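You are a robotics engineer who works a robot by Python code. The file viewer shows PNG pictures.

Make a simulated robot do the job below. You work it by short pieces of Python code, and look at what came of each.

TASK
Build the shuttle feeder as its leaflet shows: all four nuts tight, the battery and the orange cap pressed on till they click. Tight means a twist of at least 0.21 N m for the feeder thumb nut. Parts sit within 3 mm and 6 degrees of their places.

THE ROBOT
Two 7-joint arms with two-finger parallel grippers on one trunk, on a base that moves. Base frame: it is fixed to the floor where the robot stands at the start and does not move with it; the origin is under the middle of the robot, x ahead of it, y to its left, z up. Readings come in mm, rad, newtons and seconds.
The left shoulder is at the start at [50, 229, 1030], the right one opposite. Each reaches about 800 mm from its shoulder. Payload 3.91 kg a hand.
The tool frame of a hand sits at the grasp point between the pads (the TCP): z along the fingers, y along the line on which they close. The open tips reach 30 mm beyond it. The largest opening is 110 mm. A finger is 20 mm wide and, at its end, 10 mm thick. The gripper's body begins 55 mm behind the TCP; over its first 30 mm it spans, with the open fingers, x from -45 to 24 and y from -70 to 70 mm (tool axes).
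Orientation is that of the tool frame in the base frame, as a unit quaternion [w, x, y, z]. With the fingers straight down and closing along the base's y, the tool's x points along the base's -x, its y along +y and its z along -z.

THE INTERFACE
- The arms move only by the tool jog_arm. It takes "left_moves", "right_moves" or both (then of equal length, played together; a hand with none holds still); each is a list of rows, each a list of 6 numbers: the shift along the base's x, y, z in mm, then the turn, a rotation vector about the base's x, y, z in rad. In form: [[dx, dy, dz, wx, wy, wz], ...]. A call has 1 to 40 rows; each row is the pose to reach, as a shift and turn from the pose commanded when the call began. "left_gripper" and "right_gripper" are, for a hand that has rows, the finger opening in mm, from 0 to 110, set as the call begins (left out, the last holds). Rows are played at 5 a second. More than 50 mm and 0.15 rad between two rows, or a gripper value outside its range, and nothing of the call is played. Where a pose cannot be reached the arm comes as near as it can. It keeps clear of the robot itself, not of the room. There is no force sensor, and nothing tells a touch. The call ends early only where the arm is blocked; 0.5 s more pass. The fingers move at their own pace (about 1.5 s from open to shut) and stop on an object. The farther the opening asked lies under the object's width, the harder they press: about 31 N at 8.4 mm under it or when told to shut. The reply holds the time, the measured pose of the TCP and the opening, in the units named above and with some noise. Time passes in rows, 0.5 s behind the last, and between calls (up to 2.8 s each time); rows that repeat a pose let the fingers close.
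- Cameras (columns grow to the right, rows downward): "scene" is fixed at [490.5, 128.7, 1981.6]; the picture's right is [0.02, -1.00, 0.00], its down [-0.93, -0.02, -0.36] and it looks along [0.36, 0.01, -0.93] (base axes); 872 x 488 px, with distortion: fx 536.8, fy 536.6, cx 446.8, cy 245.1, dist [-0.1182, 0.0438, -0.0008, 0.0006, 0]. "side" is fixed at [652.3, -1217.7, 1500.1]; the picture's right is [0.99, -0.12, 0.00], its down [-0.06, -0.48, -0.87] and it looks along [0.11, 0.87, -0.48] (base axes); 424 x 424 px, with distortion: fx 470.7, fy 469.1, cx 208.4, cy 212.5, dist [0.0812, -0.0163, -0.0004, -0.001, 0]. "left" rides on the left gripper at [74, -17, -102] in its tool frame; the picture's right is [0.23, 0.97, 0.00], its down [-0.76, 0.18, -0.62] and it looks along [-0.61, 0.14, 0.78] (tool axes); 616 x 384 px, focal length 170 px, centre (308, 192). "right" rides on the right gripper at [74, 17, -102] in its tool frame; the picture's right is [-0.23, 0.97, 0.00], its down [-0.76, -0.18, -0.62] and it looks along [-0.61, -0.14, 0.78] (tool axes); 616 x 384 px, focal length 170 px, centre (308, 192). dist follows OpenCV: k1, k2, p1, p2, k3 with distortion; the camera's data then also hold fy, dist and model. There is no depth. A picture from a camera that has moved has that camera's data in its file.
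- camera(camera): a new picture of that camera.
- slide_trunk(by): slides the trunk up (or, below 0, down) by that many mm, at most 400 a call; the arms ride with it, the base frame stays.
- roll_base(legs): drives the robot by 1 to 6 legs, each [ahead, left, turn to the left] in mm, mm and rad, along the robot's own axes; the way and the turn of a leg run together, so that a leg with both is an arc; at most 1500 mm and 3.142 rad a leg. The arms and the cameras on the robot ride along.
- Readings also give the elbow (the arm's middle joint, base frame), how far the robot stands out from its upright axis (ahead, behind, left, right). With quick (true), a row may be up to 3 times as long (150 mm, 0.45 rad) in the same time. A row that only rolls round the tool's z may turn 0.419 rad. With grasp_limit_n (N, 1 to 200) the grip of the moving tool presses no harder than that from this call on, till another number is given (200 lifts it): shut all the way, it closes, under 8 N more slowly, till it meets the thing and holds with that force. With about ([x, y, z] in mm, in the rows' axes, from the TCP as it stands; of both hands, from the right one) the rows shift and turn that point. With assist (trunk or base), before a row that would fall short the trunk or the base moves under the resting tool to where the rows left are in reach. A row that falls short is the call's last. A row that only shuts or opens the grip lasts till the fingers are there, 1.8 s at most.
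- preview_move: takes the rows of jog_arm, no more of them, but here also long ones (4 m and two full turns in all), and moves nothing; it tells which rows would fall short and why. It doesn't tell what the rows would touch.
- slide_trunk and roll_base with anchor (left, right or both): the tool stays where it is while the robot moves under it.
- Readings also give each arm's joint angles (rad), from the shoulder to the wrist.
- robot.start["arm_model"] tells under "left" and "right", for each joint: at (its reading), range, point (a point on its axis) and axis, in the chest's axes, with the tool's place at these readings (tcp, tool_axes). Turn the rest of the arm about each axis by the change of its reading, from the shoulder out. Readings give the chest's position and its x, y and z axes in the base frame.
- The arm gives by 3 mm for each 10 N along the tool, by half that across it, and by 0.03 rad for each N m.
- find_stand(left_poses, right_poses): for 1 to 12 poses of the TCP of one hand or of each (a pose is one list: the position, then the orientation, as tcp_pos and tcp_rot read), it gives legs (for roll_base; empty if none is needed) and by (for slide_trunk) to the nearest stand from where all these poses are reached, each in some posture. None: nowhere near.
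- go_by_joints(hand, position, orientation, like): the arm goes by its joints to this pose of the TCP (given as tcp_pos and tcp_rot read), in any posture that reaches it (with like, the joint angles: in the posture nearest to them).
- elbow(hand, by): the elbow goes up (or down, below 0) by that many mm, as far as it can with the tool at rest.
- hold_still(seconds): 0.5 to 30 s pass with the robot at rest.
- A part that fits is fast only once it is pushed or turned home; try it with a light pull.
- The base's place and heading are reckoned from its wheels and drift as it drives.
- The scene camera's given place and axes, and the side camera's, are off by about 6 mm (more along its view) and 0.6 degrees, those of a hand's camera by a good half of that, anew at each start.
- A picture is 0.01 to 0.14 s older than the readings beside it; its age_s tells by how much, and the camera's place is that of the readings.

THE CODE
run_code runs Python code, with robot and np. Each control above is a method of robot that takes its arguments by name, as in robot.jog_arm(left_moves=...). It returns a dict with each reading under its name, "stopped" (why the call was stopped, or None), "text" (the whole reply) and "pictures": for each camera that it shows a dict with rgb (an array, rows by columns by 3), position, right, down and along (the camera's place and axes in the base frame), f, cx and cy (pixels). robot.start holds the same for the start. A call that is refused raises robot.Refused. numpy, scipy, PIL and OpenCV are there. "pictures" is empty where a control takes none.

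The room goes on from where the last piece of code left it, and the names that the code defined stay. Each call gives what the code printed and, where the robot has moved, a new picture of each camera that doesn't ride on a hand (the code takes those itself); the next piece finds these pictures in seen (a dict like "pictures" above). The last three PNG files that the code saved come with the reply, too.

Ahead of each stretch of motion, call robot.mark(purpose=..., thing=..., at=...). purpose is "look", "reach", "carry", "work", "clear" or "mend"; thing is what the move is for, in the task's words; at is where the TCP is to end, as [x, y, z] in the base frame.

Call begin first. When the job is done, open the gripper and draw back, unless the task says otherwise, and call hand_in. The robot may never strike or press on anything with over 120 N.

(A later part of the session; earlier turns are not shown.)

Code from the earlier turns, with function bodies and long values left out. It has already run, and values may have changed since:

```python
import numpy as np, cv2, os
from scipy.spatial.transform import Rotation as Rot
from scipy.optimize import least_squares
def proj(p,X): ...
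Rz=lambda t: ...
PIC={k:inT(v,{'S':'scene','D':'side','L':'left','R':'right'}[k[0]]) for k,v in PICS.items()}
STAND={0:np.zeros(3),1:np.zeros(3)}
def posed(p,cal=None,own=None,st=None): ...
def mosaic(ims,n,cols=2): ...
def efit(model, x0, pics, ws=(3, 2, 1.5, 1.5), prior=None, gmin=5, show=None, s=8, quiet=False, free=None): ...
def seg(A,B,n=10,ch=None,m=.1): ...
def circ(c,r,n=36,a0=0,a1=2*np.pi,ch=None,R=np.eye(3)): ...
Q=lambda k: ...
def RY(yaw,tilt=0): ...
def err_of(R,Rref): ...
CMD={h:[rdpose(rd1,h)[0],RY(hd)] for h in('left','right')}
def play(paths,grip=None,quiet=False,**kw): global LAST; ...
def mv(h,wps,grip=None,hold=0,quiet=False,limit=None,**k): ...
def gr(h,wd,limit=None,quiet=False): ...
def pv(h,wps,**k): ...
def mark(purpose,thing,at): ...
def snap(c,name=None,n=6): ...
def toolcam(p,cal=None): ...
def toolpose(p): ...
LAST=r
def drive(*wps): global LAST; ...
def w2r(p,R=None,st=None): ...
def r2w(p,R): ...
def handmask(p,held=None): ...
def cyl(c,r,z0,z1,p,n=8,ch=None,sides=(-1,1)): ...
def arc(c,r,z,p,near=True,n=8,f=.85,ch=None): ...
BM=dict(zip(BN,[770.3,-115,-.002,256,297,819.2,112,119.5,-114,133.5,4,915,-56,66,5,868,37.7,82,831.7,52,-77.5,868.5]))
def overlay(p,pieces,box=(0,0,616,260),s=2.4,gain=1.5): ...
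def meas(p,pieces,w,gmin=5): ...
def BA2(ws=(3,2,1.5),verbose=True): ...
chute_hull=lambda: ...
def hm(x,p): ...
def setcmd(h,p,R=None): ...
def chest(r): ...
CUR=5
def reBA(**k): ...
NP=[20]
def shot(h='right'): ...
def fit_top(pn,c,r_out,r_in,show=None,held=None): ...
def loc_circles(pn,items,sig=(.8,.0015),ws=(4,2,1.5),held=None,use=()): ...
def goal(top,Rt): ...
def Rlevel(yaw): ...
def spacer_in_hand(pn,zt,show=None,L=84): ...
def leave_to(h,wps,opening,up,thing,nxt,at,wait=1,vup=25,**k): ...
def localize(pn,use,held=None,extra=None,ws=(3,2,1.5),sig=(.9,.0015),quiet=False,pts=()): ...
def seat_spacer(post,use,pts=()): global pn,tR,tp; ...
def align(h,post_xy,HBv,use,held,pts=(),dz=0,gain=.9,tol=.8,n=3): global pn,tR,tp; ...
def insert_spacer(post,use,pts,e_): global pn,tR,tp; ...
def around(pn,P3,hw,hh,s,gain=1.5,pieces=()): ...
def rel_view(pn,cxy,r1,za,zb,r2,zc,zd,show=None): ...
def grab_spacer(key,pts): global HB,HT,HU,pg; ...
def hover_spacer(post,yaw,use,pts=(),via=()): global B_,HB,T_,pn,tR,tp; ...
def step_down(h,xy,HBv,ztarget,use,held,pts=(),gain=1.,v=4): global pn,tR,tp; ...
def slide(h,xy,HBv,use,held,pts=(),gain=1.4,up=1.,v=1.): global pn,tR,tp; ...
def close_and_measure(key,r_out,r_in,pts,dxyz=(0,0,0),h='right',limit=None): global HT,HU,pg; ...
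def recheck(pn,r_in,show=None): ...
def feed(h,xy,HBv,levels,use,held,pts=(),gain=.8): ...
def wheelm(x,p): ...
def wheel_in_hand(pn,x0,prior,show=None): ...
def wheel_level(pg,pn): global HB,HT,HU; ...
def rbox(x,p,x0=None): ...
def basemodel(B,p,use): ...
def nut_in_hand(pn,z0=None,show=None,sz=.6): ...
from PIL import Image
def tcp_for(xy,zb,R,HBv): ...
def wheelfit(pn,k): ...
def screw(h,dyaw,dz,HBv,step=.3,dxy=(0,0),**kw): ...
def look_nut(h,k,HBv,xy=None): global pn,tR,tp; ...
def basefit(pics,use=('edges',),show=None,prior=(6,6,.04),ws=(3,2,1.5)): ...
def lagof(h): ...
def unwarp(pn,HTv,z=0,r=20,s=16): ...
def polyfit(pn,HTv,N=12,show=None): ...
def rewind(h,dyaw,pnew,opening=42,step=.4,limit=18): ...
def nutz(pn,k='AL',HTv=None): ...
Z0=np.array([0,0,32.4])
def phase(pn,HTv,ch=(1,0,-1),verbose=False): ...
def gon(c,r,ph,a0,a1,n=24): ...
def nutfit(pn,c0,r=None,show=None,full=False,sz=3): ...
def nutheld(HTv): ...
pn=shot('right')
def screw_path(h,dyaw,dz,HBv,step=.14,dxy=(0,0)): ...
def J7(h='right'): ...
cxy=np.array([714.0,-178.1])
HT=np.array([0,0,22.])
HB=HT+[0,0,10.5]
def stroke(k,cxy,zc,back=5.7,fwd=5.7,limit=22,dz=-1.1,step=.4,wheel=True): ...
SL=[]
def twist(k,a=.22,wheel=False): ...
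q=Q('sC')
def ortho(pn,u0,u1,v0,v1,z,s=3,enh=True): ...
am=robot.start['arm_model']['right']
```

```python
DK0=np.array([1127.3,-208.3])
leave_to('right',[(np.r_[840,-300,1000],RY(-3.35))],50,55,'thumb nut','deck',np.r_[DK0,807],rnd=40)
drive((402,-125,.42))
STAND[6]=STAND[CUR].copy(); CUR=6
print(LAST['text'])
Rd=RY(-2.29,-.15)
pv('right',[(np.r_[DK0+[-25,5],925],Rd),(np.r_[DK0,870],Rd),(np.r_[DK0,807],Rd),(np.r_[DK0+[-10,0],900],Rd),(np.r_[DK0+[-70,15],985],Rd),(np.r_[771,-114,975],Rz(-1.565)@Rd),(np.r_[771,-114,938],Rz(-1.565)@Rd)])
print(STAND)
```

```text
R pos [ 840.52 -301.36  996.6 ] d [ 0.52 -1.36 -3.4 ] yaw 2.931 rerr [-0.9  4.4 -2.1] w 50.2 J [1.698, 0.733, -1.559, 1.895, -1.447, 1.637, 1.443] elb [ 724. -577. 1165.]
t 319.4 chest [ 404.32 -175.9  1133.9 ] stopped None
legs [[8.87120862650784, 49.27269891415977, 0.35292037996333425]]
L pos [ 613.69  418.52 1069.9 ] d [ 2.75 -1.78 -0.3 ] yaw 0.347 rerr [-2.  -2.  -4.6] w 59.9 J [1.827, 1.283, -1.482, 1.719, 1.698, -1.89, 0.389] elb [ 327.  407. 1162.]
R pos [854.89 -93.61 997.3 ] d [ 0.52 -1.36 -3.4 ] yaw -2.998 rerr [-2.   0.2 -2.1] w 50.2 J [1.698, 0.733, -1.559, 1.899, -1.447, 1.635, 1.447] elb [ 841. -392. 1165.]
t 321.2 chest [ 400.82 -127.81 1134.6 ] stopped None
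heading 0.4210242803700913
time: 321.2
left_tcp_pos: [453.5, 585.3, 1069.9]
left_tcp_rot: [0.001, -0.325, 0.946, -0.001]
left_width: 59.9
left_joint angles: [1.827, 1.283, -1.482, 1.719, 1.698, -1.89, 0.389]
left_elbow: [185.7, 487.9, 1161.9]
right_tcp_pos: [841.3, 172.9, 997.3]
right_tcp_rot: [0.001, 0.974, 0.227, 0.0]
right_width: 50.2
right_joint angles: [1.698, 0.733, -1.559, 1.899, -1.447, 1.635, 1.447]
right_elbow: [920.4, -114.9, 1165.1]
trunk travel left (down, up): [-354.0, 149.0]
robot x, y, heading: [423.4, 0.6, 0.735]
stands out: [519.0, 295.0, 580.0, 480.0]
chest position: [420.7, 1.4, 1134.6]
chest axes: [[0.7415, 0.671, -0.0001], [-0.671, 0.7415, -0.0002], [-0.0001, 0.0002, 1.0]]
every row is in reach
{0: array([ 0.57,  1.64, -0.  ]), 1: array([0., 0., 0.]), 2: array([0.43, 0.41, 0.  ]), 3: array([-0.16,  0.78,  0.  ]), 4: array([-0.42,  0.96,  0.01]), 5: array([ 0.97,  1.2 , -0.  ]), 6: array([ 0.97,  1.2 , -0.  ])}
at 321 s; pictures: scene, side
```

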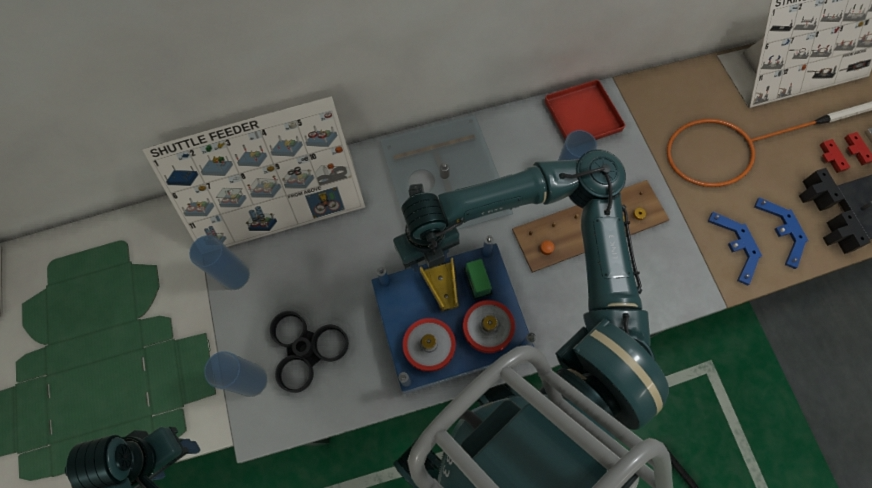

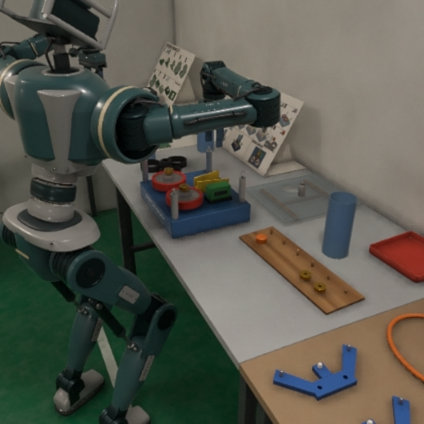

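```python
pn=shot('right'); pl=shot('left')
U2=['edges','vedges','pF','pB','sFL','sBL','sBR','sFR']
Image.fromarray(overlay(Q(pn),basemodel(BM,Q(pn),U2))).save('a.png')
Image.fromarray(overlay(Q(pl),basemodel(BM,Q(pl),U2))).save('b.png')
def standfit(pns,use,ws=(6,4,2.5,1.5)):
    s0=STAND[CUR].copy(); x=np.r_[s0,np.zeros(6*len(pns))]; sc=np.r_[5,5,.015,[.8,.8,.8,.002,.002,.003]*len(pns)]; mu=x.copy()
    for k in pns: PIC[k]['mask']=handmask(PIC[k],None)
    for w in ws:
        D=[]
        for i,k in enumerate(pns):
            q=posed(PIC[k],own=x[3+6*i:9+6*i],st=x[:3]); pcs=use(q,k); D.append((np.vstack([m[0] for m in pcs]),)+tuple(meas(q,pcs,w)))
        def f(y): return np.concatenate([((proj(posed(PIC[k],own=y[3+6*i:9+6*i],st=y[:3]),D[i][0])-D[i][1])*D[i][2]).sum(1)*D[i][3]/.5 for i,k in enumerate(pns)]+[(y-mu)/sc])
        s=least_squares(f,x,x_scale=sc,loss='cauchy',f_scale=1.5); x=s.x
    sd=np.sqrt(np.diag(np.linalg.inv(s.jac.T@s.jac))); print('stand',x[:3]*[1,1,1e3],'sd',sd[:3]*[1,1,1e3],'own',x[3:].reshape(-1,6)*[1,1,1,1e3,1e3,1e3],'n',[int((d[3]>.5).sum()) for d in D]); return x
xs=standfit([pn],lambda q,k:basemodel(BM,q,U2))
```

```text
stand [ 1.31  1.65 -0.91] sd [0.89 1.71 3.01] own [[ 0.01  0.01 -0.33  0.03 -0.06 -0.01]] n [113]
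at 321 s; pictures: a.png, b.png
```

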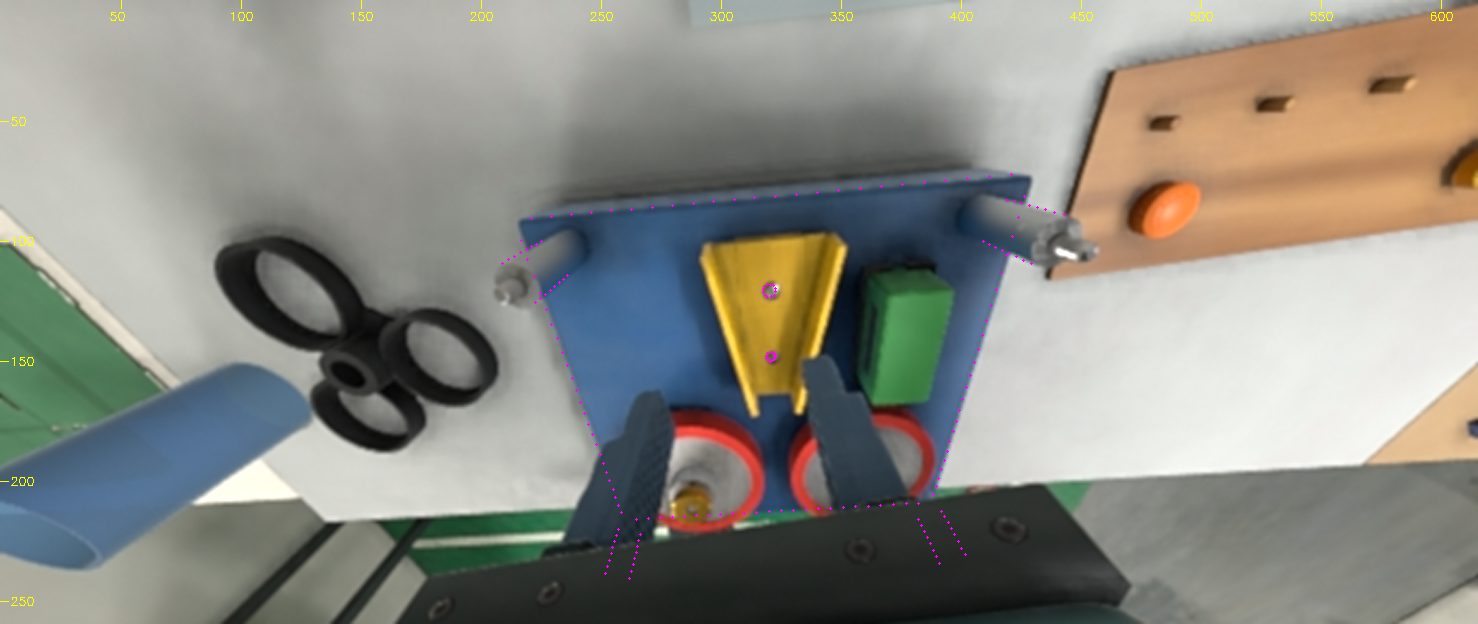

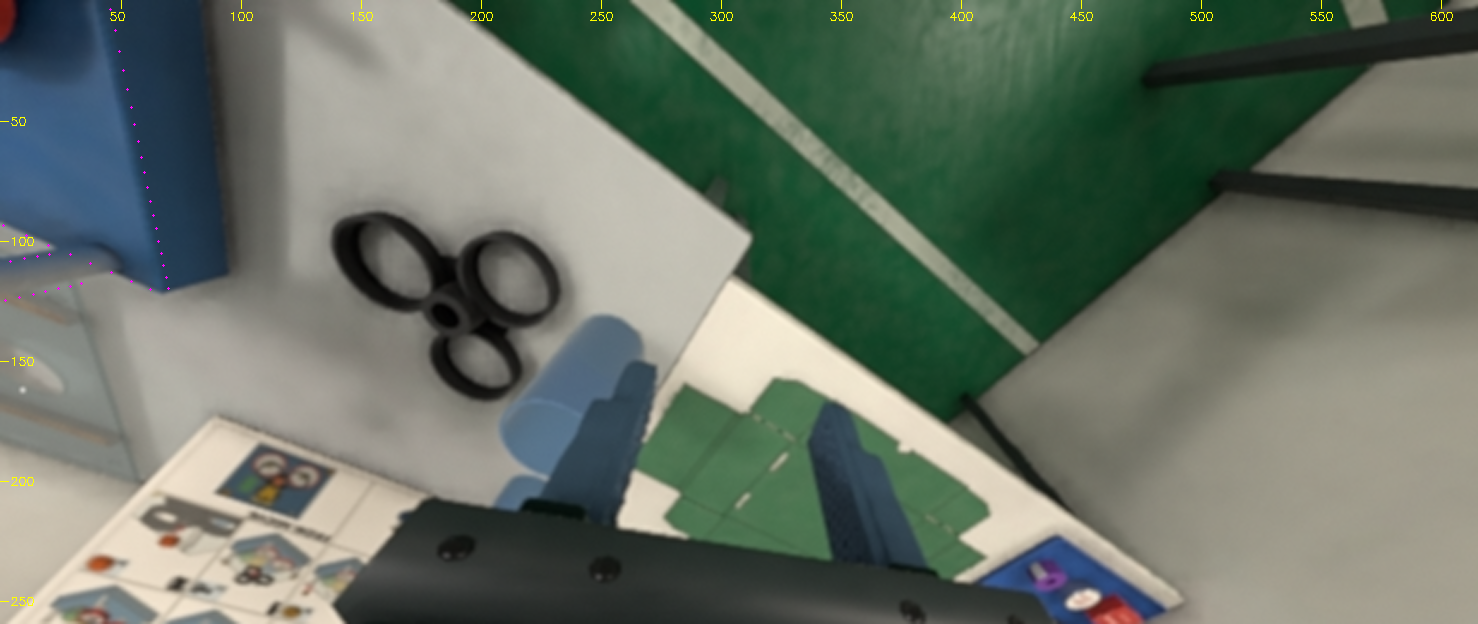

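```python
old={h:w2r(*CMD[h]) for h in CMD}; STAND[CUR]=xs[:3].copy()
for h in CMD: CMD[h]=list(r2w(*old[h]))
mark('reach','deck',np.r_[DK0,807])
mv('right',[(np.r_[1040,-175,965],RY(-2.5,-.11)),(np.r_[DK0+[-4,1],905],Rd),(np.r_[DK0,868],Rd,22)],rnd=40)
pn=shot('right')
DH=np.array([[120.15,112.95],[133.8,-112.95],[-133.8,-112.95],[-120.15,112.95]])
def deckpcs(c,yaw,z,R=None,holes=True):
    M=Rz(yaw) if R is None else R; C=np.r_[c[:2],z]; o=[]
    cs=[C+M@[a,b,0] for a,b in [(149.5,129.5),(149.5,-129.5),(-149.5,-129.5),(-149.5,129.5)]]
    for i in range(4): o.append(seg(cs[i],cs[(i+1)%4],24))
    o.append(circ(C+M@[0,60,0],34,36,R=M))
    if holes: o+=[circ(C+M@np.r_[h_,0],5,10,R=M) for h_ in DH]
    return o
Image.fromarray(overlay(Q(pn),deckpcs(DK0,-.006,774)+[circ(np.r_[DK0,815],11,16),circ(np.r_[DK0,774],11,16)])).save('a.png')
```

```text
R pos [1127.89 -211.61  863.1 ] d [ 0.59 -3.31 -4.9 ] yaw -2.286 rerr [-5.3  1.7  3.5] w 50.2 J [1.41, 0.661, -1.541, 0.784, -1.567, 1.293, -0.319] elb [ 846. -373. 1092.]
t 323.6 chest [ 400.79 -127.9  1134.6 ] stopped None
at 324 s; pictures: scene, side, a.png
```

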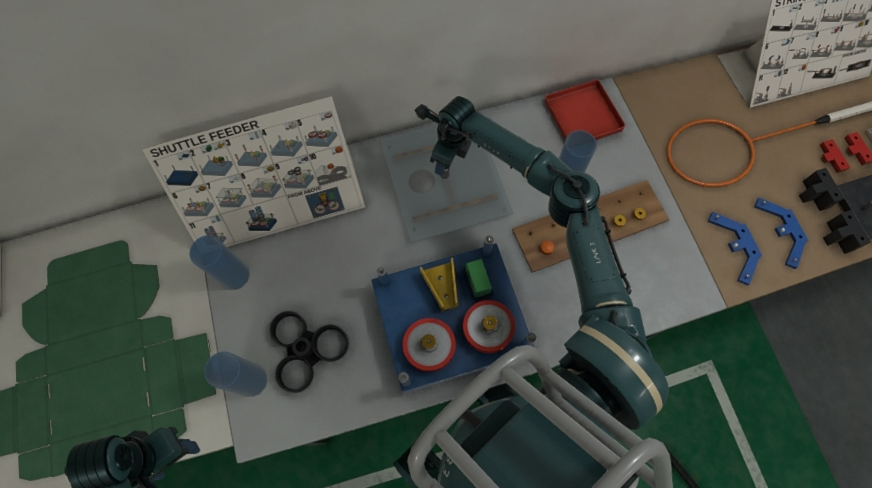

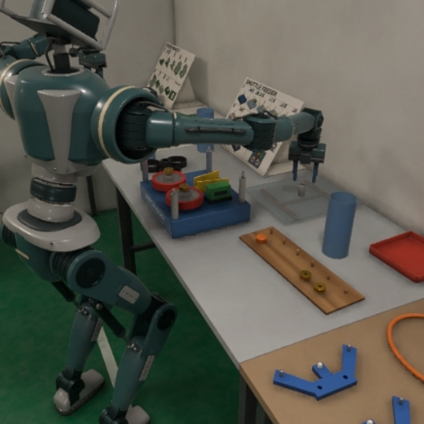

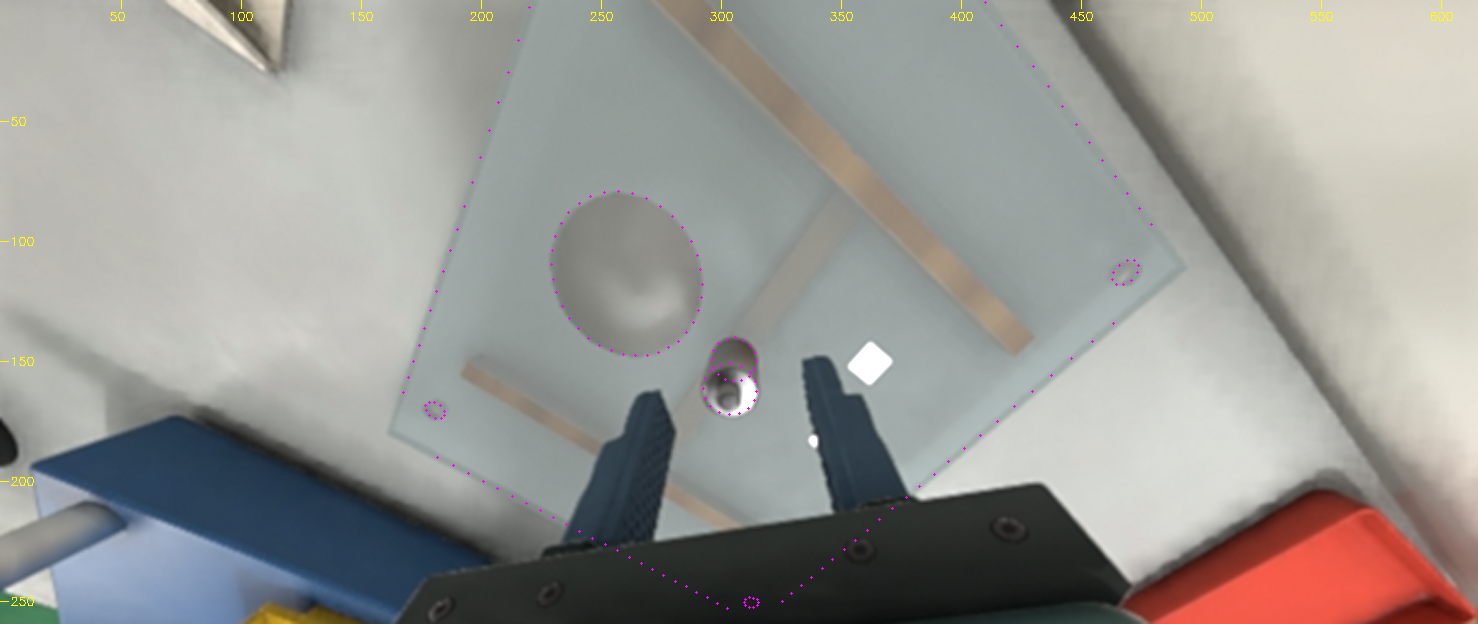

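```python
def deckfit(pn,x0,show=None,prior=(4,4,.02,2)):
    q=Q(pn); q['mask']=handmask(PIC[pn],None)
    return efit(lambda x,p:deckpcs(x[:2],x[2],x[3],holes=False),x0,[q],ws=(3,2,1.5),prior=list(prior),gmin=2,show=show)
xd=deckfit(pn,[*DK0,-.006,774],'a.png')
q=Q(pn); q.pop('mask',None)
xsn=efit(lambda x,p:cyl(x[:2],x[2],778,812,p,12)+[arc(x[:2],x[2],815,p,False,10,.3)],[*xd[:2],11],[q],ws=(2.5,1.5,1.2),prior=[1,1,1],show='b.png')
tp,tR=toolpose(PIC[pn]); print(tp,tp-CMD['right'][0])
e=np.r_[xd[:2],807.5+xd[3]-774]-tp; print(e)
p0=CMD['right'][0]
mv('right',[(p0+np.r_[e[:2]*.85,-25],None,16),(p0+np.r_[e[:2]*.85,e[2]+.5],None,12)],rnd=5,grip=44)
pn=shot('right'); xd=deckfit(pn,xd); tp,tR=toolpose(PIC[pn]); print(tp,tR.T@(np.r_[xd[:2],tp[2]]-tp),'height',tp[2]-xd[3])
Image.fromarray(overlay(Q(pn),deckpcs(xd[:2],xd[2],xd[3])+[circ(np.r_[xd[:2],815],11,16),circ(np.r_[xd[:2],774],11,16)])).save('c.png')
```

```text
fit [1127.461, -208.371, -0.009, 776.757] sd [0.07 0.07 0.   0.1 ] n 81 med px 0.14
fit [1127.539, -208.142, 11.721] sd [0.13 0.08 0.06] n 32 med px 0.06
[1128.94 -211.68  863.04] [ 1.64 -3.38 -4.96]
[ -1.48   3.31 -52.79]
R pos [1126.99 -205.64  811.5 ] d [ 0.94 -0.15 -4.21] yaw -2.286 rerr [-5.3  1.7  3.5] w 44.2 J [1.319, 0.595, -1.539, 0.677, -1.566, 1.203, -0.363] elb [ 843. -354. 1068.]
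t 325.0 chest [ 400.82 -127.81 1134.6 ] stopped None
fit [1127.478, -208.998, -0.007, 777.717] sd [0.06 0.06 0.   0.07] n 68 med px 0.16
[1128.04 -206.45  812.25] [-2.27  1.24 -0.33] height 34.53211534482227
at 325 s; pictures: scene, side, a.png, b.png, c.png
```

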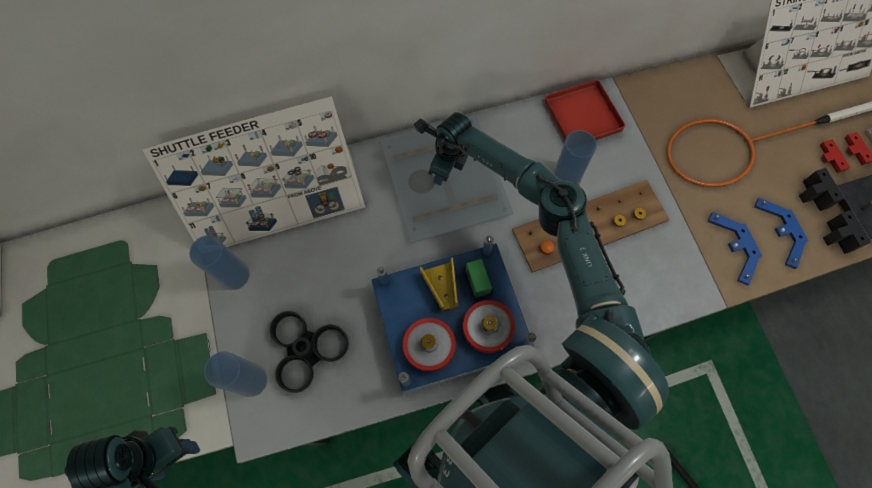

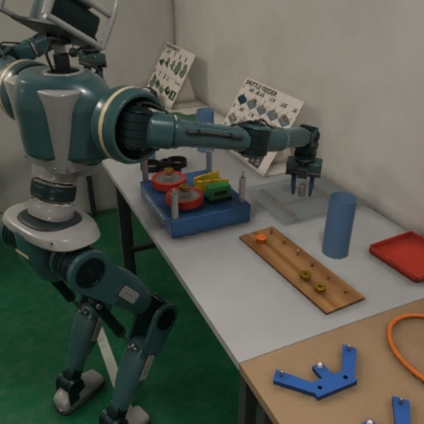

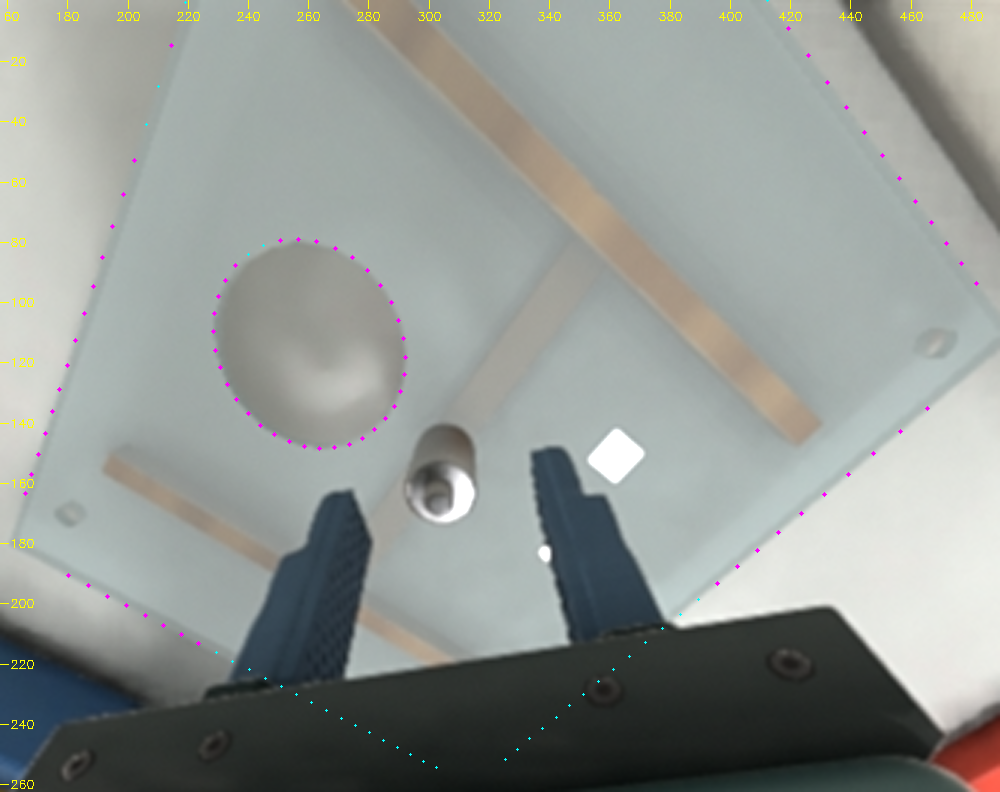

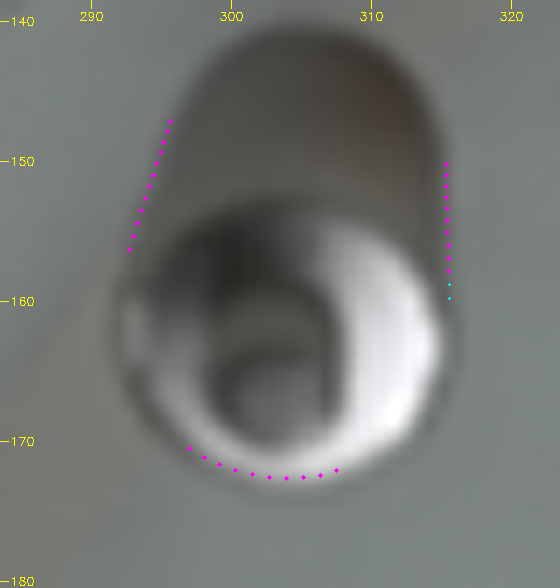

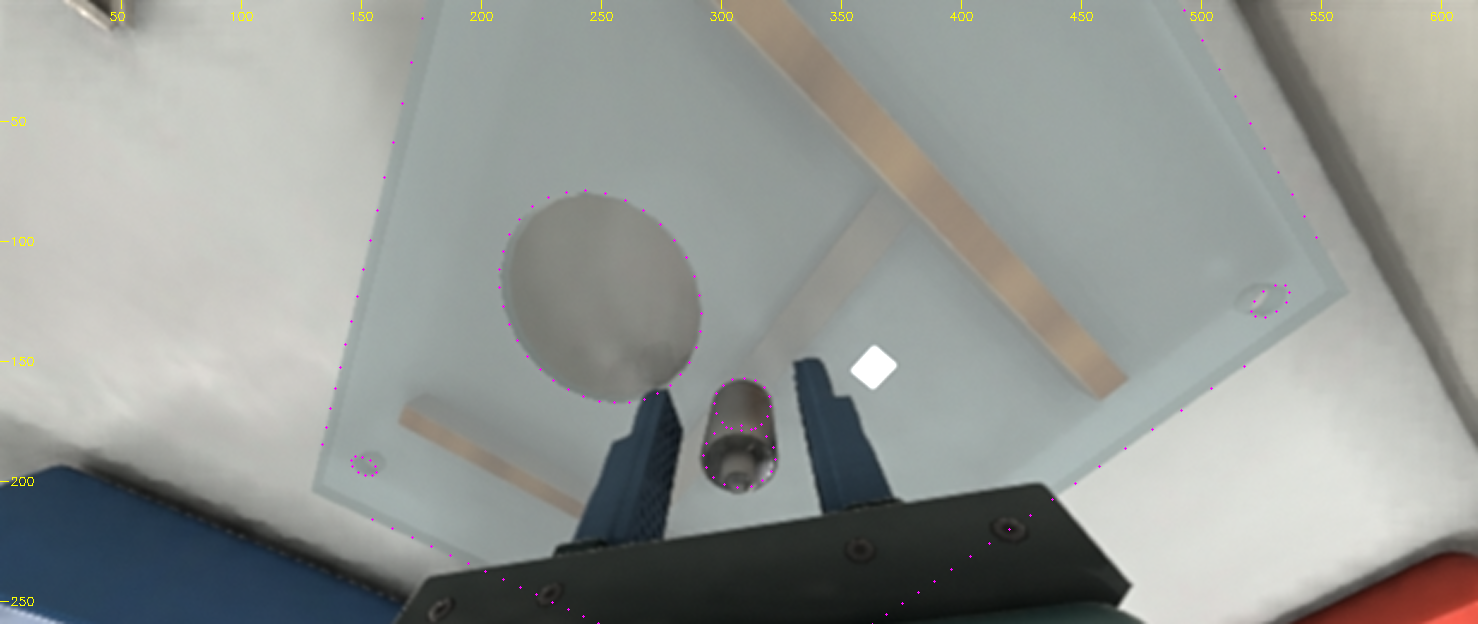

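```python
p0,R0_=CMD['right']; p1=p0+[-.5,-1.9,-.8]
play({'right':[(p1,R0_)]*5},{'right':0},grasp_limit_n=200)
NP[0]+=1; pg='R'+str(NP[0]); snap('right',pg,24); xd=deckfit(pg,xd); tp,tR=toolpose(PIC[pg]); print(tp,tR.T@(np.r_[xd[:2],tp[2]]-tp),'height',tp[2]-xd[3])
def stretch(pn,P3,hw,hh,s,pieces=()):
    q=Q(pn); u=proj(q,P3)[0]; box=(max(0,int(u[0]-hw)),max(0,int(u[1]-hh)),int(u[0]+hw),int(u[1]+hh))
    a=PIC[pn]['f32'][box[1]:box[3],box[0]:box[2]]; lo,hi=np.percentile(a,[.5,99.5]); q=dict(q); q['f32']=(PIC[pn]['f32']-lo)*255/(hi-lo); return overlay(q,pieces,box,s,1.)
Md=Rz(xd[2]); C=np.r_[xd[:2],xd[3]]
mosaic([stretch(pg,C+Md@np.r_[DH[i],0],40,26,11,deckpcs(xd[:2],xd[2],xd[3])) for i in (3,1)],'a.png',2)
Image.fromarray(stretch(pg,C+Md@[0,60,0],60,55,8,deckpcs(xd[:2],xd[2],xd[3]))).save('b.png')
```

```text
R pos [1125.31 -208.56  811.8 ] d [-0.24 -1.18 -3.11] yaw -2.289 rerr [-5.2  1.9  0.8] w 23.7 J [1.319, 0.607, -1.541, 0.696, -1.567, 1.201, -0.351] elb [ 843. -356. 1069.]
t 326.1 chest [ 400.82 -127.81 1134.6 ] stopped None
fit [1125.801, -207.737, -0.008, 778.535] sd [0.06 0.06 0.   0.06] n 70 med px 0.13
[1126.18 -207.32  812.45] [-0.56 -0.01 -0.08] height 33.91652812123732
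at 326 s; pictures: scene, side, a.png, b.png
```

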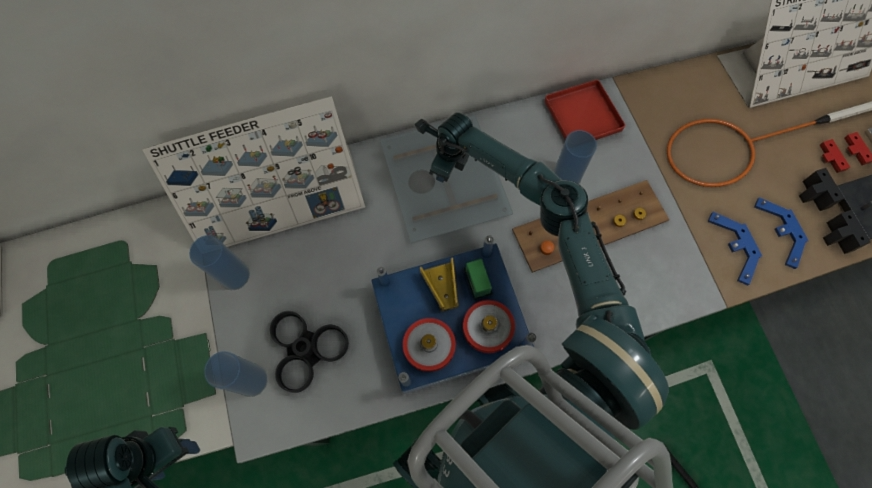

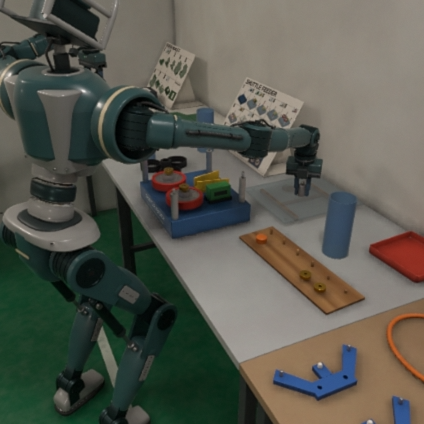

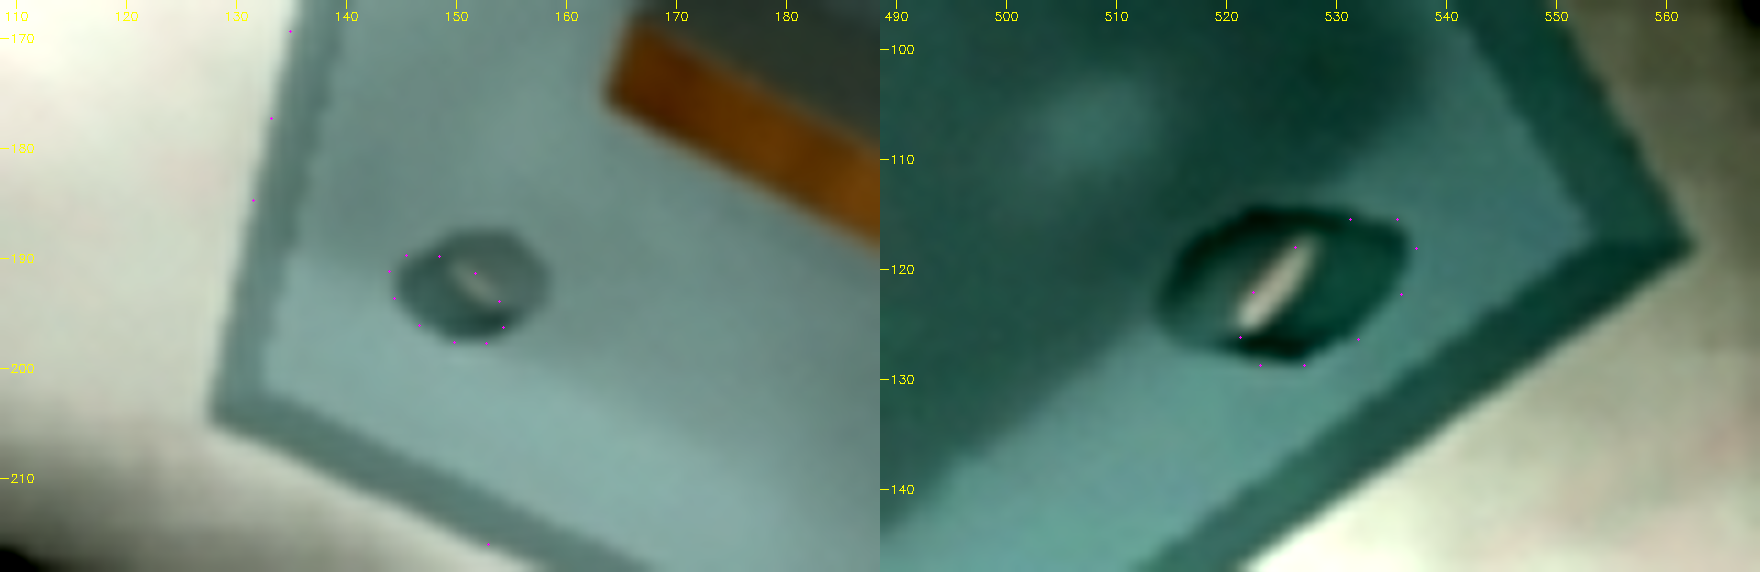

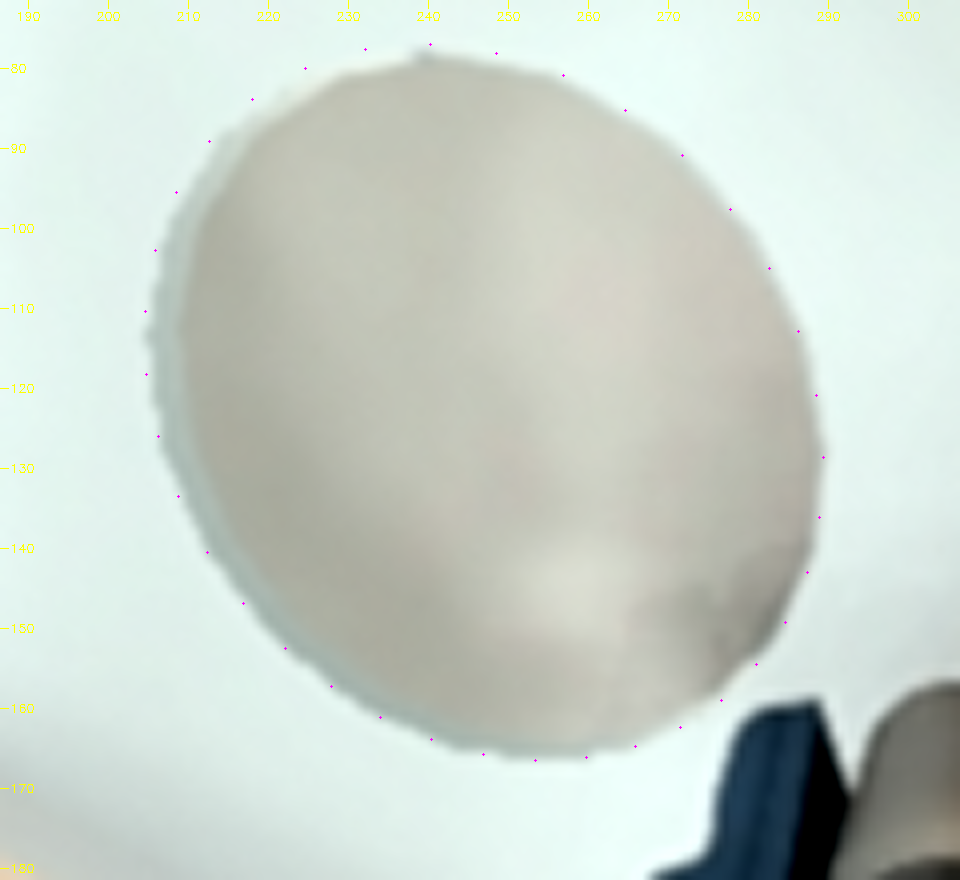

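```python
DHf=np.array([[BM['bx'],BM['by']],[BM['bx'],-BM['by']],[BM['fx'],BM['fy']],[BM['fx'],-BM['fy']]])  # BL BR FL FR in the deck's own (final) frame
DN=['BL','BR','FL','FR']
def deckmodel(C,M,g,p,which=(0,3),edges=True):
    a,b,t,rh=g; o=[]
    if edges:
        for z in (0,-t):
            cs=[C+M@[x_,y_,z] for x_,y_ in [(a,b),(a,-b),(-a,-b),(-a,b)]]
            for i in range(4): o.append(seg(cs[i],cs[(i+1)%4],30))
    cam=M.T@(p['position']-C)
    for i in which:
        d=DHf[i]-cam[:2]; a0=np.arctan2(d[1],d[0])
        o.append(circ(C+M@np.r_[DHf[i],0],rh,12,a0-1.5,a0+1.5,R=M)); o.append(circ(C+M@np.r_[DHf[i],-t],rh,12,a0+np.pi-1.5,a0+np.pi+1.5,R=M))
    return o
def deck_in_hand(pn,C0,M0,g,show=None,free_g=False,pr=(2,2,2,.015,.015,.02),ws=(2,1.5,1.2),mask=None):
    tq=toolcam(PIC[pn]); tq['mask']=handmask(PIC[pn],None)
    if mask is not None: tq['mask']=tq['mask']*mask
    m=lambda x,p:deckmodel(C0+x[:3],Rot.from_rotvec(x[3:6]).as_matrix()@M0,x[6:],p)
    x=efit(m,np.r_[np.zeros(6),g],[tq],ws=ws,prior=list(pr)+([2,2,1.5,.7] if free_g else [1e-3]*4),gmin=1.2)
    if show:
        C=C0+x[:3]; M=Rot.from_rotvec(x[3:6]).as_matrix()@M0; ims=[]
        for i in (0,3):
            u=proj(tq,C+M@np.r_[DHf[i],0])[0]; box=(int(u[0]-40),int(u[1]-28),int(u[0]+40),int(u[1]+28)); a=PIC[pn]['f32'][box[1]:box[3],box[0]:box[2]]; lo,hi=np.percentile(a,[.5,99.5]); q=dict(tq); q['f32']=(PIC[pn]['f32']-lo)*255/(hi-lo)
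            ims.append(overlay(q,m(x,tq),box,11,1.))
        mosaic(ims,show,2)
    return C0+x[:3],Rot.from_rotvec(x[3:6]).as_matrix()@M0,x[6:]
C0=tR.T@(np.r_[xd[:2],xd[3]-.5]-tp); M0=tR.T@Rz(xd[2]+np.pi/2)
DC,DM,DG=deck_in_hand(pg,C0,M0,[129.5,149.5,5,4.7],'a.png',True)
print(DC,DG,'world',tp+tR@DC,Rot.from_matrix(tR@DM@Rz(-np.pi/2)).as_rotvec()*1e3)
```

```text
fit [0.004, -0.079, -0.377, 0.001, -0.003, -0.001, 129.748, 149.792, 5.87, 4.675] sd [0.08 0.21 0.06 0.   0.   0.   0.09 0.08 0.06 0.05] n 141 med px 0.1
[-5.55 -0.13 33.59] [129.75 149.79   5.87   4.67] world [1125.71 -207.72  778.41] [-1.69  2.11 -6.75]
at 326 s; pictures: a.png
```

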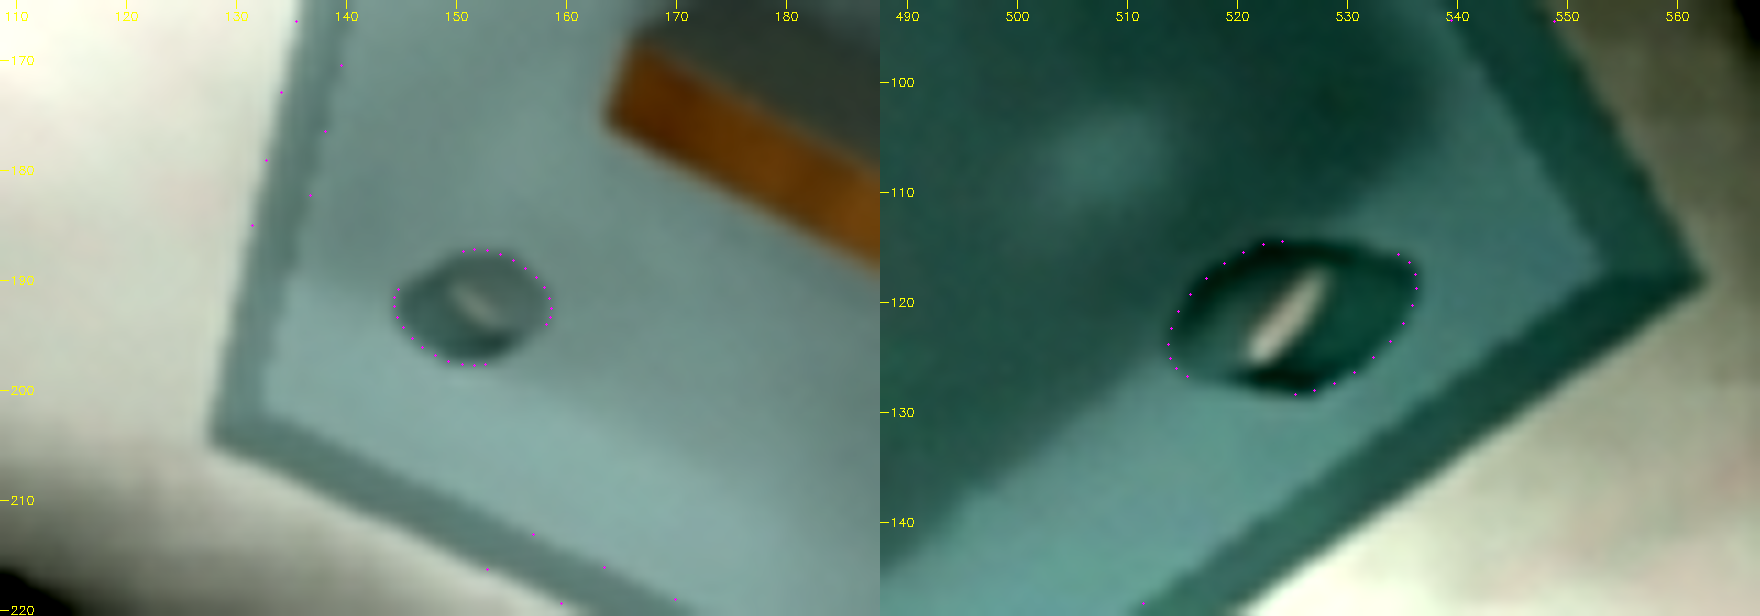

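```python
CB=np.array([BM['u'],BM['v']]); MB=Rz(BM['yaw'])
def tool_for(Cw,Mw): R=Mw@DM.T; return np.array(Cw,float)-R@DC,R
p0,R0_=CMD['right']
ph,Rh=tool_for(np.r_[CB+[-1,1.5],941],MB)
mark('carry','deck',ph-[0,0,34])
wps=[(p0+[0,0,22],None,11),(p0+[-22,6,125],None,32),(p0+[-85,20,178],Rz(-.2)@R0_,36),(ph+[20,-4,26],Rh,36),(ph+[0,0,16],Rh,20),(ph,Rh,12)]
pv('right',wps,w=.11)
mv('right',wps,w=.11,rnd=30,hold=1)
NP[0]+=1; pn='R'+str(NP[0]); snap('right',pn,24)
DC2,DM2,_=deck_in_hand(pn,DC,DM,DG,'a.png',ws=(3,2,1.5,1.2)); print(DC2-DC,err_of(DM2,DM)*1e3)
tp,tR=localize(pn,U2,None,ws=(4,2.5,1.5))
Image.fromarray(overlay(Q(pn),basemodel(BM,Q(pn),U2))).save('b.png')
def deckerr(tp,tR,C,M):
    Cw=tp+tR@C; Mw=tR@M; print('deck top centre',Cw,'err',Cw[:2]-CB,'rot mrad',err_of(Mw,MB)*1e3)
    for i,k in enumerate(DN): h_=Cw+Mw@np.r_[DHf[i],-6]; print(' ',k,h_[:2]-(CB+(MB@np.r_[DHf[i],0])[:2]),round(h_[2],1))
    return Cw,Mw
Cw,Mw=deckerr(tp,tR,DC2,DM2)
```

```text
every row is in reach
R pos [ 771.93 -114.41  971.1 ] d [ 1.81 -1.55 -3.94] yaw 2.429 rerr [3.5 3.9 2.9] w 23.7 J [1.693, 0.702, -1.599, 2.238, -1.531, 1.686, 2.669] elb [ 845. -384. 1161.]
t 331.2 chest [ 402.24 -127.32 1131.6 ] stopped None
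fit [0.029, -0.237, -0.087, -0.001, -0.001, -0.004, 129.748, 149.792, 5.87, 4.675] sd [0.07 0.13 0.05 0.   0.   0.   0.   0.   0.   0.  ] n 141 med px 0.12
[ 0.03 -0.24 -0.09] [-1.1  -1.05 -4.3 ]
loc R136 own-mu [-0.77 -0.8   0.86 -0.39  0.16  0.13] sd [0.37 0.39 0.28] n 83 med 0.11
deck top centre [ 770.93 -114.4   938.22] err [ 0.15 -0.45] rot mrad [0.39 5.7  7.02]
  BL [-0.73  0.35] 931.6
  BR [0.96 0.35] 931.5
  FL [-0.82 -1.24] 932.9
  FR [ 1.06 -1.24] 932.8
at 331 s; pictures: scene, side, a.png, b.png
```

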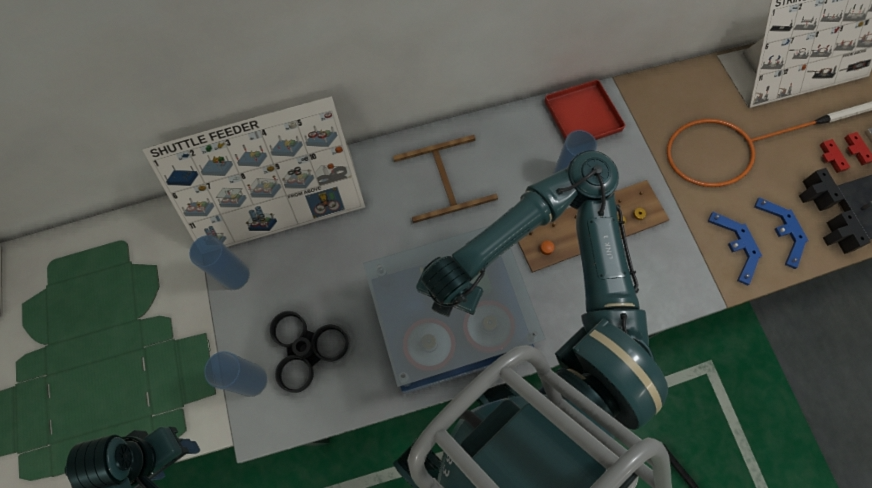

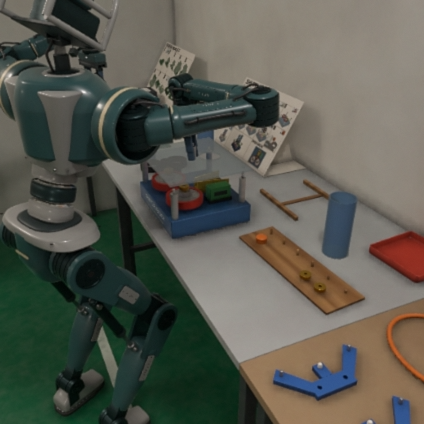

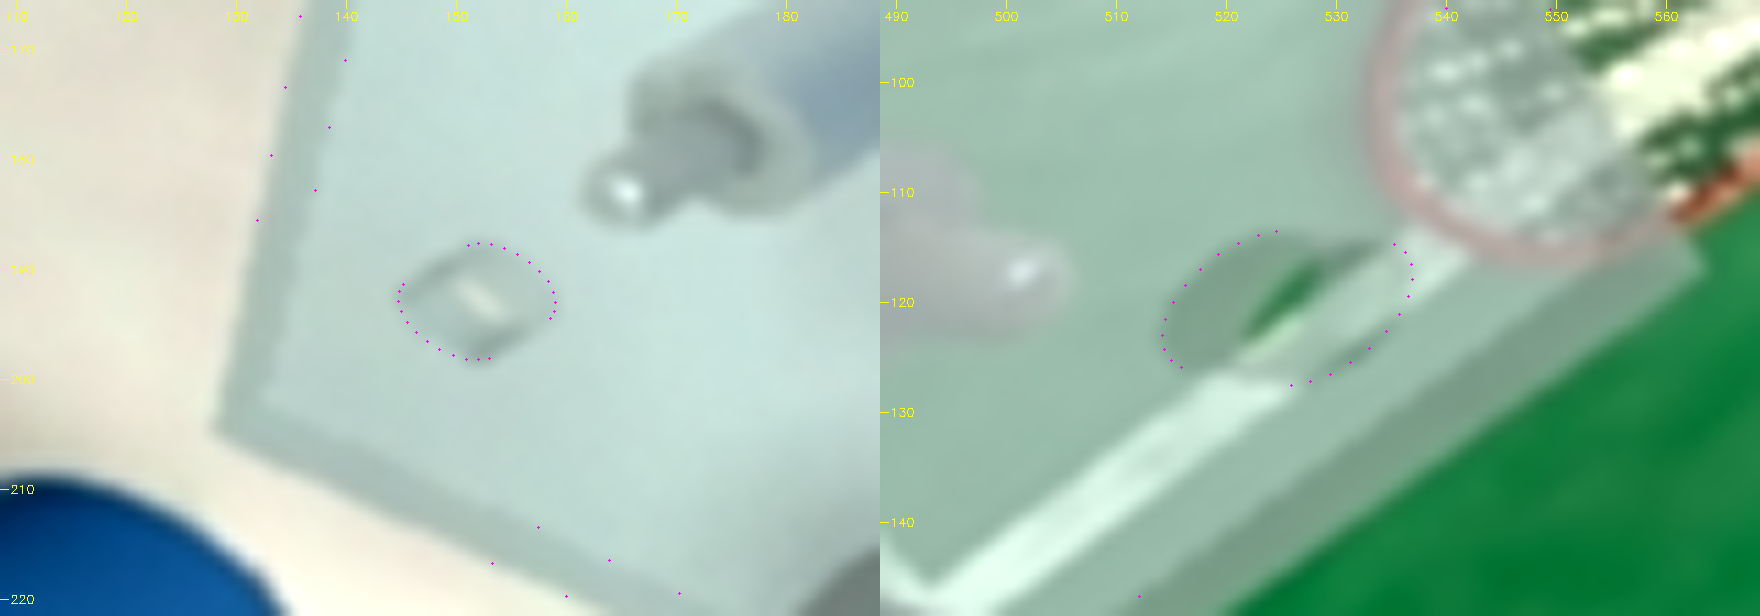

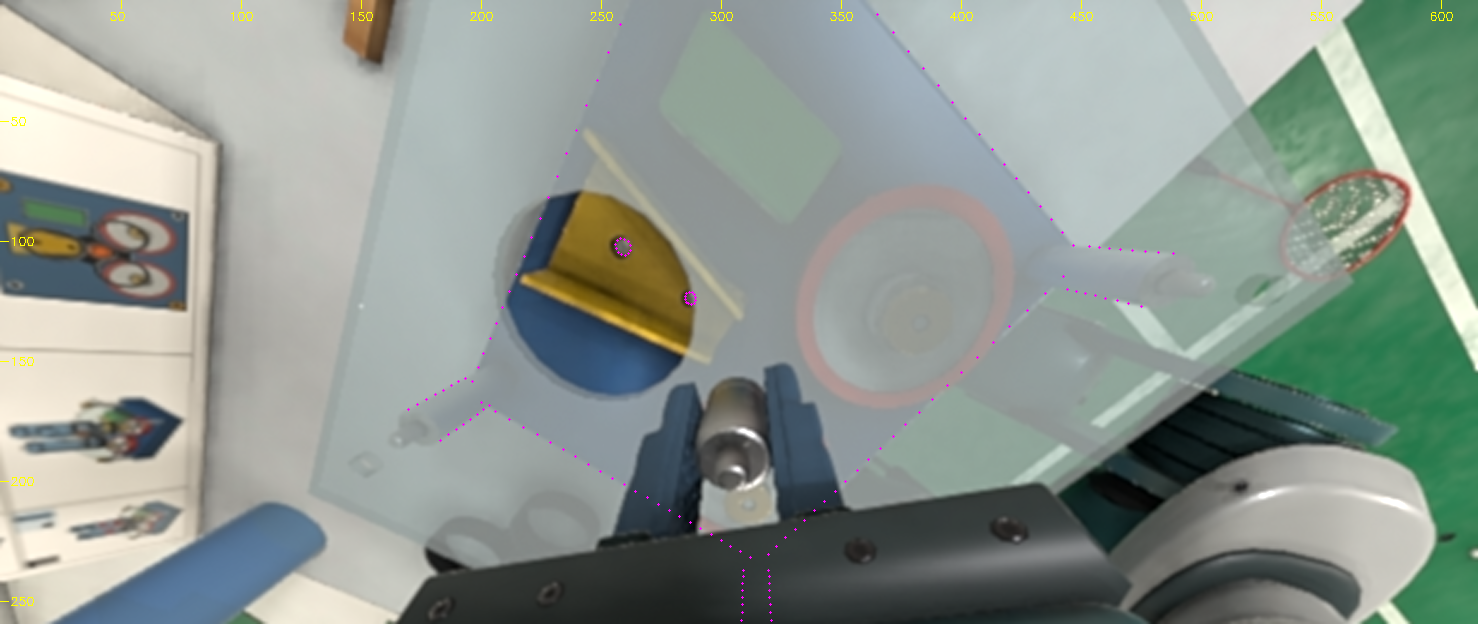

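```python
DC,DM=DC2,DM2
def tipcheck(pn,Cw,Mw,show=None):
    q=Q(pn); q.pop('mask',None); ims=[]
    for i in (0,3):
        P=CB+(MB@np.r_[DHf[i],0])[:2]; d=P-q['position'][:2]; d/=np.linalg.norm(d); lat=np.array([-d[1],d[0]])
        x=efit(lambda x,p:cyl(P+lat*x[0],x[1],902.5,908,p,8),[0,3.75],[q],ws=(2,1.5,1.2),prior=[2,.4],gmin=1.5,quiet=True)
        h_=Cw+Mw@np.r_[DHf[i],-6]; print(DN[i],'post lat',x,'hole-post lat %.2f'%((h_[:2]-P)@lat-x[0]),'dir',lat)
        ims.append(stretch(pn,np.r_[P,915],34,24,13,cyl(P+lat*x[0],x[1],902.5,908,q,8)+[circ(h_,4.6,16),circ(np.r_[P,915],3,10)]))
    if show: mosaic(ims,show,2)
def decklook(show='a.png'):
    global pn,tp,tR,DC,DM,Cw,Mw
    NP[0]+=1; pn='R'+str(NP[0]); snap('right',pn,16)
    C,M,_=deck_in_hand(pn,DC,DM,DG,None,ws=(2,1.5,1.2),pr=(1,1,1,.008,.008,.01)); print('in-hand change',C-DC,err_of(M,DM)*1e3); DC,DM=C,M
    tp,tR=localize(pn,U2,None,ws=(2.5,1.5,1.2)); Cw,Mw=deckerr(tp,tR,DC,DM); tipcheck(pn,Cw,Mw,show); print('tcp-cmd',tp-CMD['right'][0])
tipcheck(pn,Cw,Mw,'b.png')
def deckstep(zb,gp=.6,gr_=.7,v=4):
    p0,R0_=CMD['right']; e=np.r_[(CB-Cw[:2])*gp,0]; dR=Rot.from_rotvec(err_of(MB,Mw)*gr_).as_matrix(); dz=zb-(Cw[2]-6)
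    R=dR@R0_; c=p0+R0_@DC+e
    mv('right',[(c+[0,0,dz*.55]-R@DC,R,v),(c+[0,0,dz]-R@DC,R,v*.7)],rnd=2,hold=1)
deckstep(921.5); decklook()
```

```text
BL post lat [-1.    5.39] hole-post lat 1.81 dir [-0.91  0.43]
FR post lat [-0.39  4.39] hole-post lat 1.99 dir [ 0.48 -0.87]
R pos [ 769.82 -115.09  960.7 ] d [-0.07 -2.51 -3.62] yaw 2.425 rerr [3.  5.9 3.6] w 23.7 J [1.672, 0.702, -1.613, 2.243, -1.56, 1.669, 2.677] elb [ 845. -386. 1154.]
t 332.5 chest [ 402.3  -127.44 1131.6 ] stopped None
fit [-0.028, 0.104, 0.042, 0.0, 0.001, 0.001, 129.748, 149.792, 5.87, 4.675] sd [0.07 0.13 0.05 0.   0.   0.   0.   0.   0.   0.  ] n 139 med px 0.12
in-hand change [-0.03  0.1   0.04] [0.37 0.66 0.6 ]
loc R137 own-mu [ 0.34  0.55 -0.43  0.05  0.23  2.31] sd [0.34 0.35 0.27] n 77 med 0.11
deck top centre [ 770.05 -113.91  926.85] err [-0.73  0.05] rot mrad [3.69 4.48 3.8 ]
  BL [-1.21  0.5 ] 920.8
  BR [-0.3  0.5] 919.9
  FL [-1.26 -0.36] 921.8
  FR [-0.25 -0.36] 920.9
BL post lat [0.28 5.66] hole-post lat 1.02 dir [-0.9   0.43]
FR post lat [-0.66  3.58] hole-post lat 0.86 dir [ 0.49 -0.87]
tcp-cmd [ 0.54 -1.99 -3.48]
at 333 s; pictures: scene, side, b.png, a.png
```

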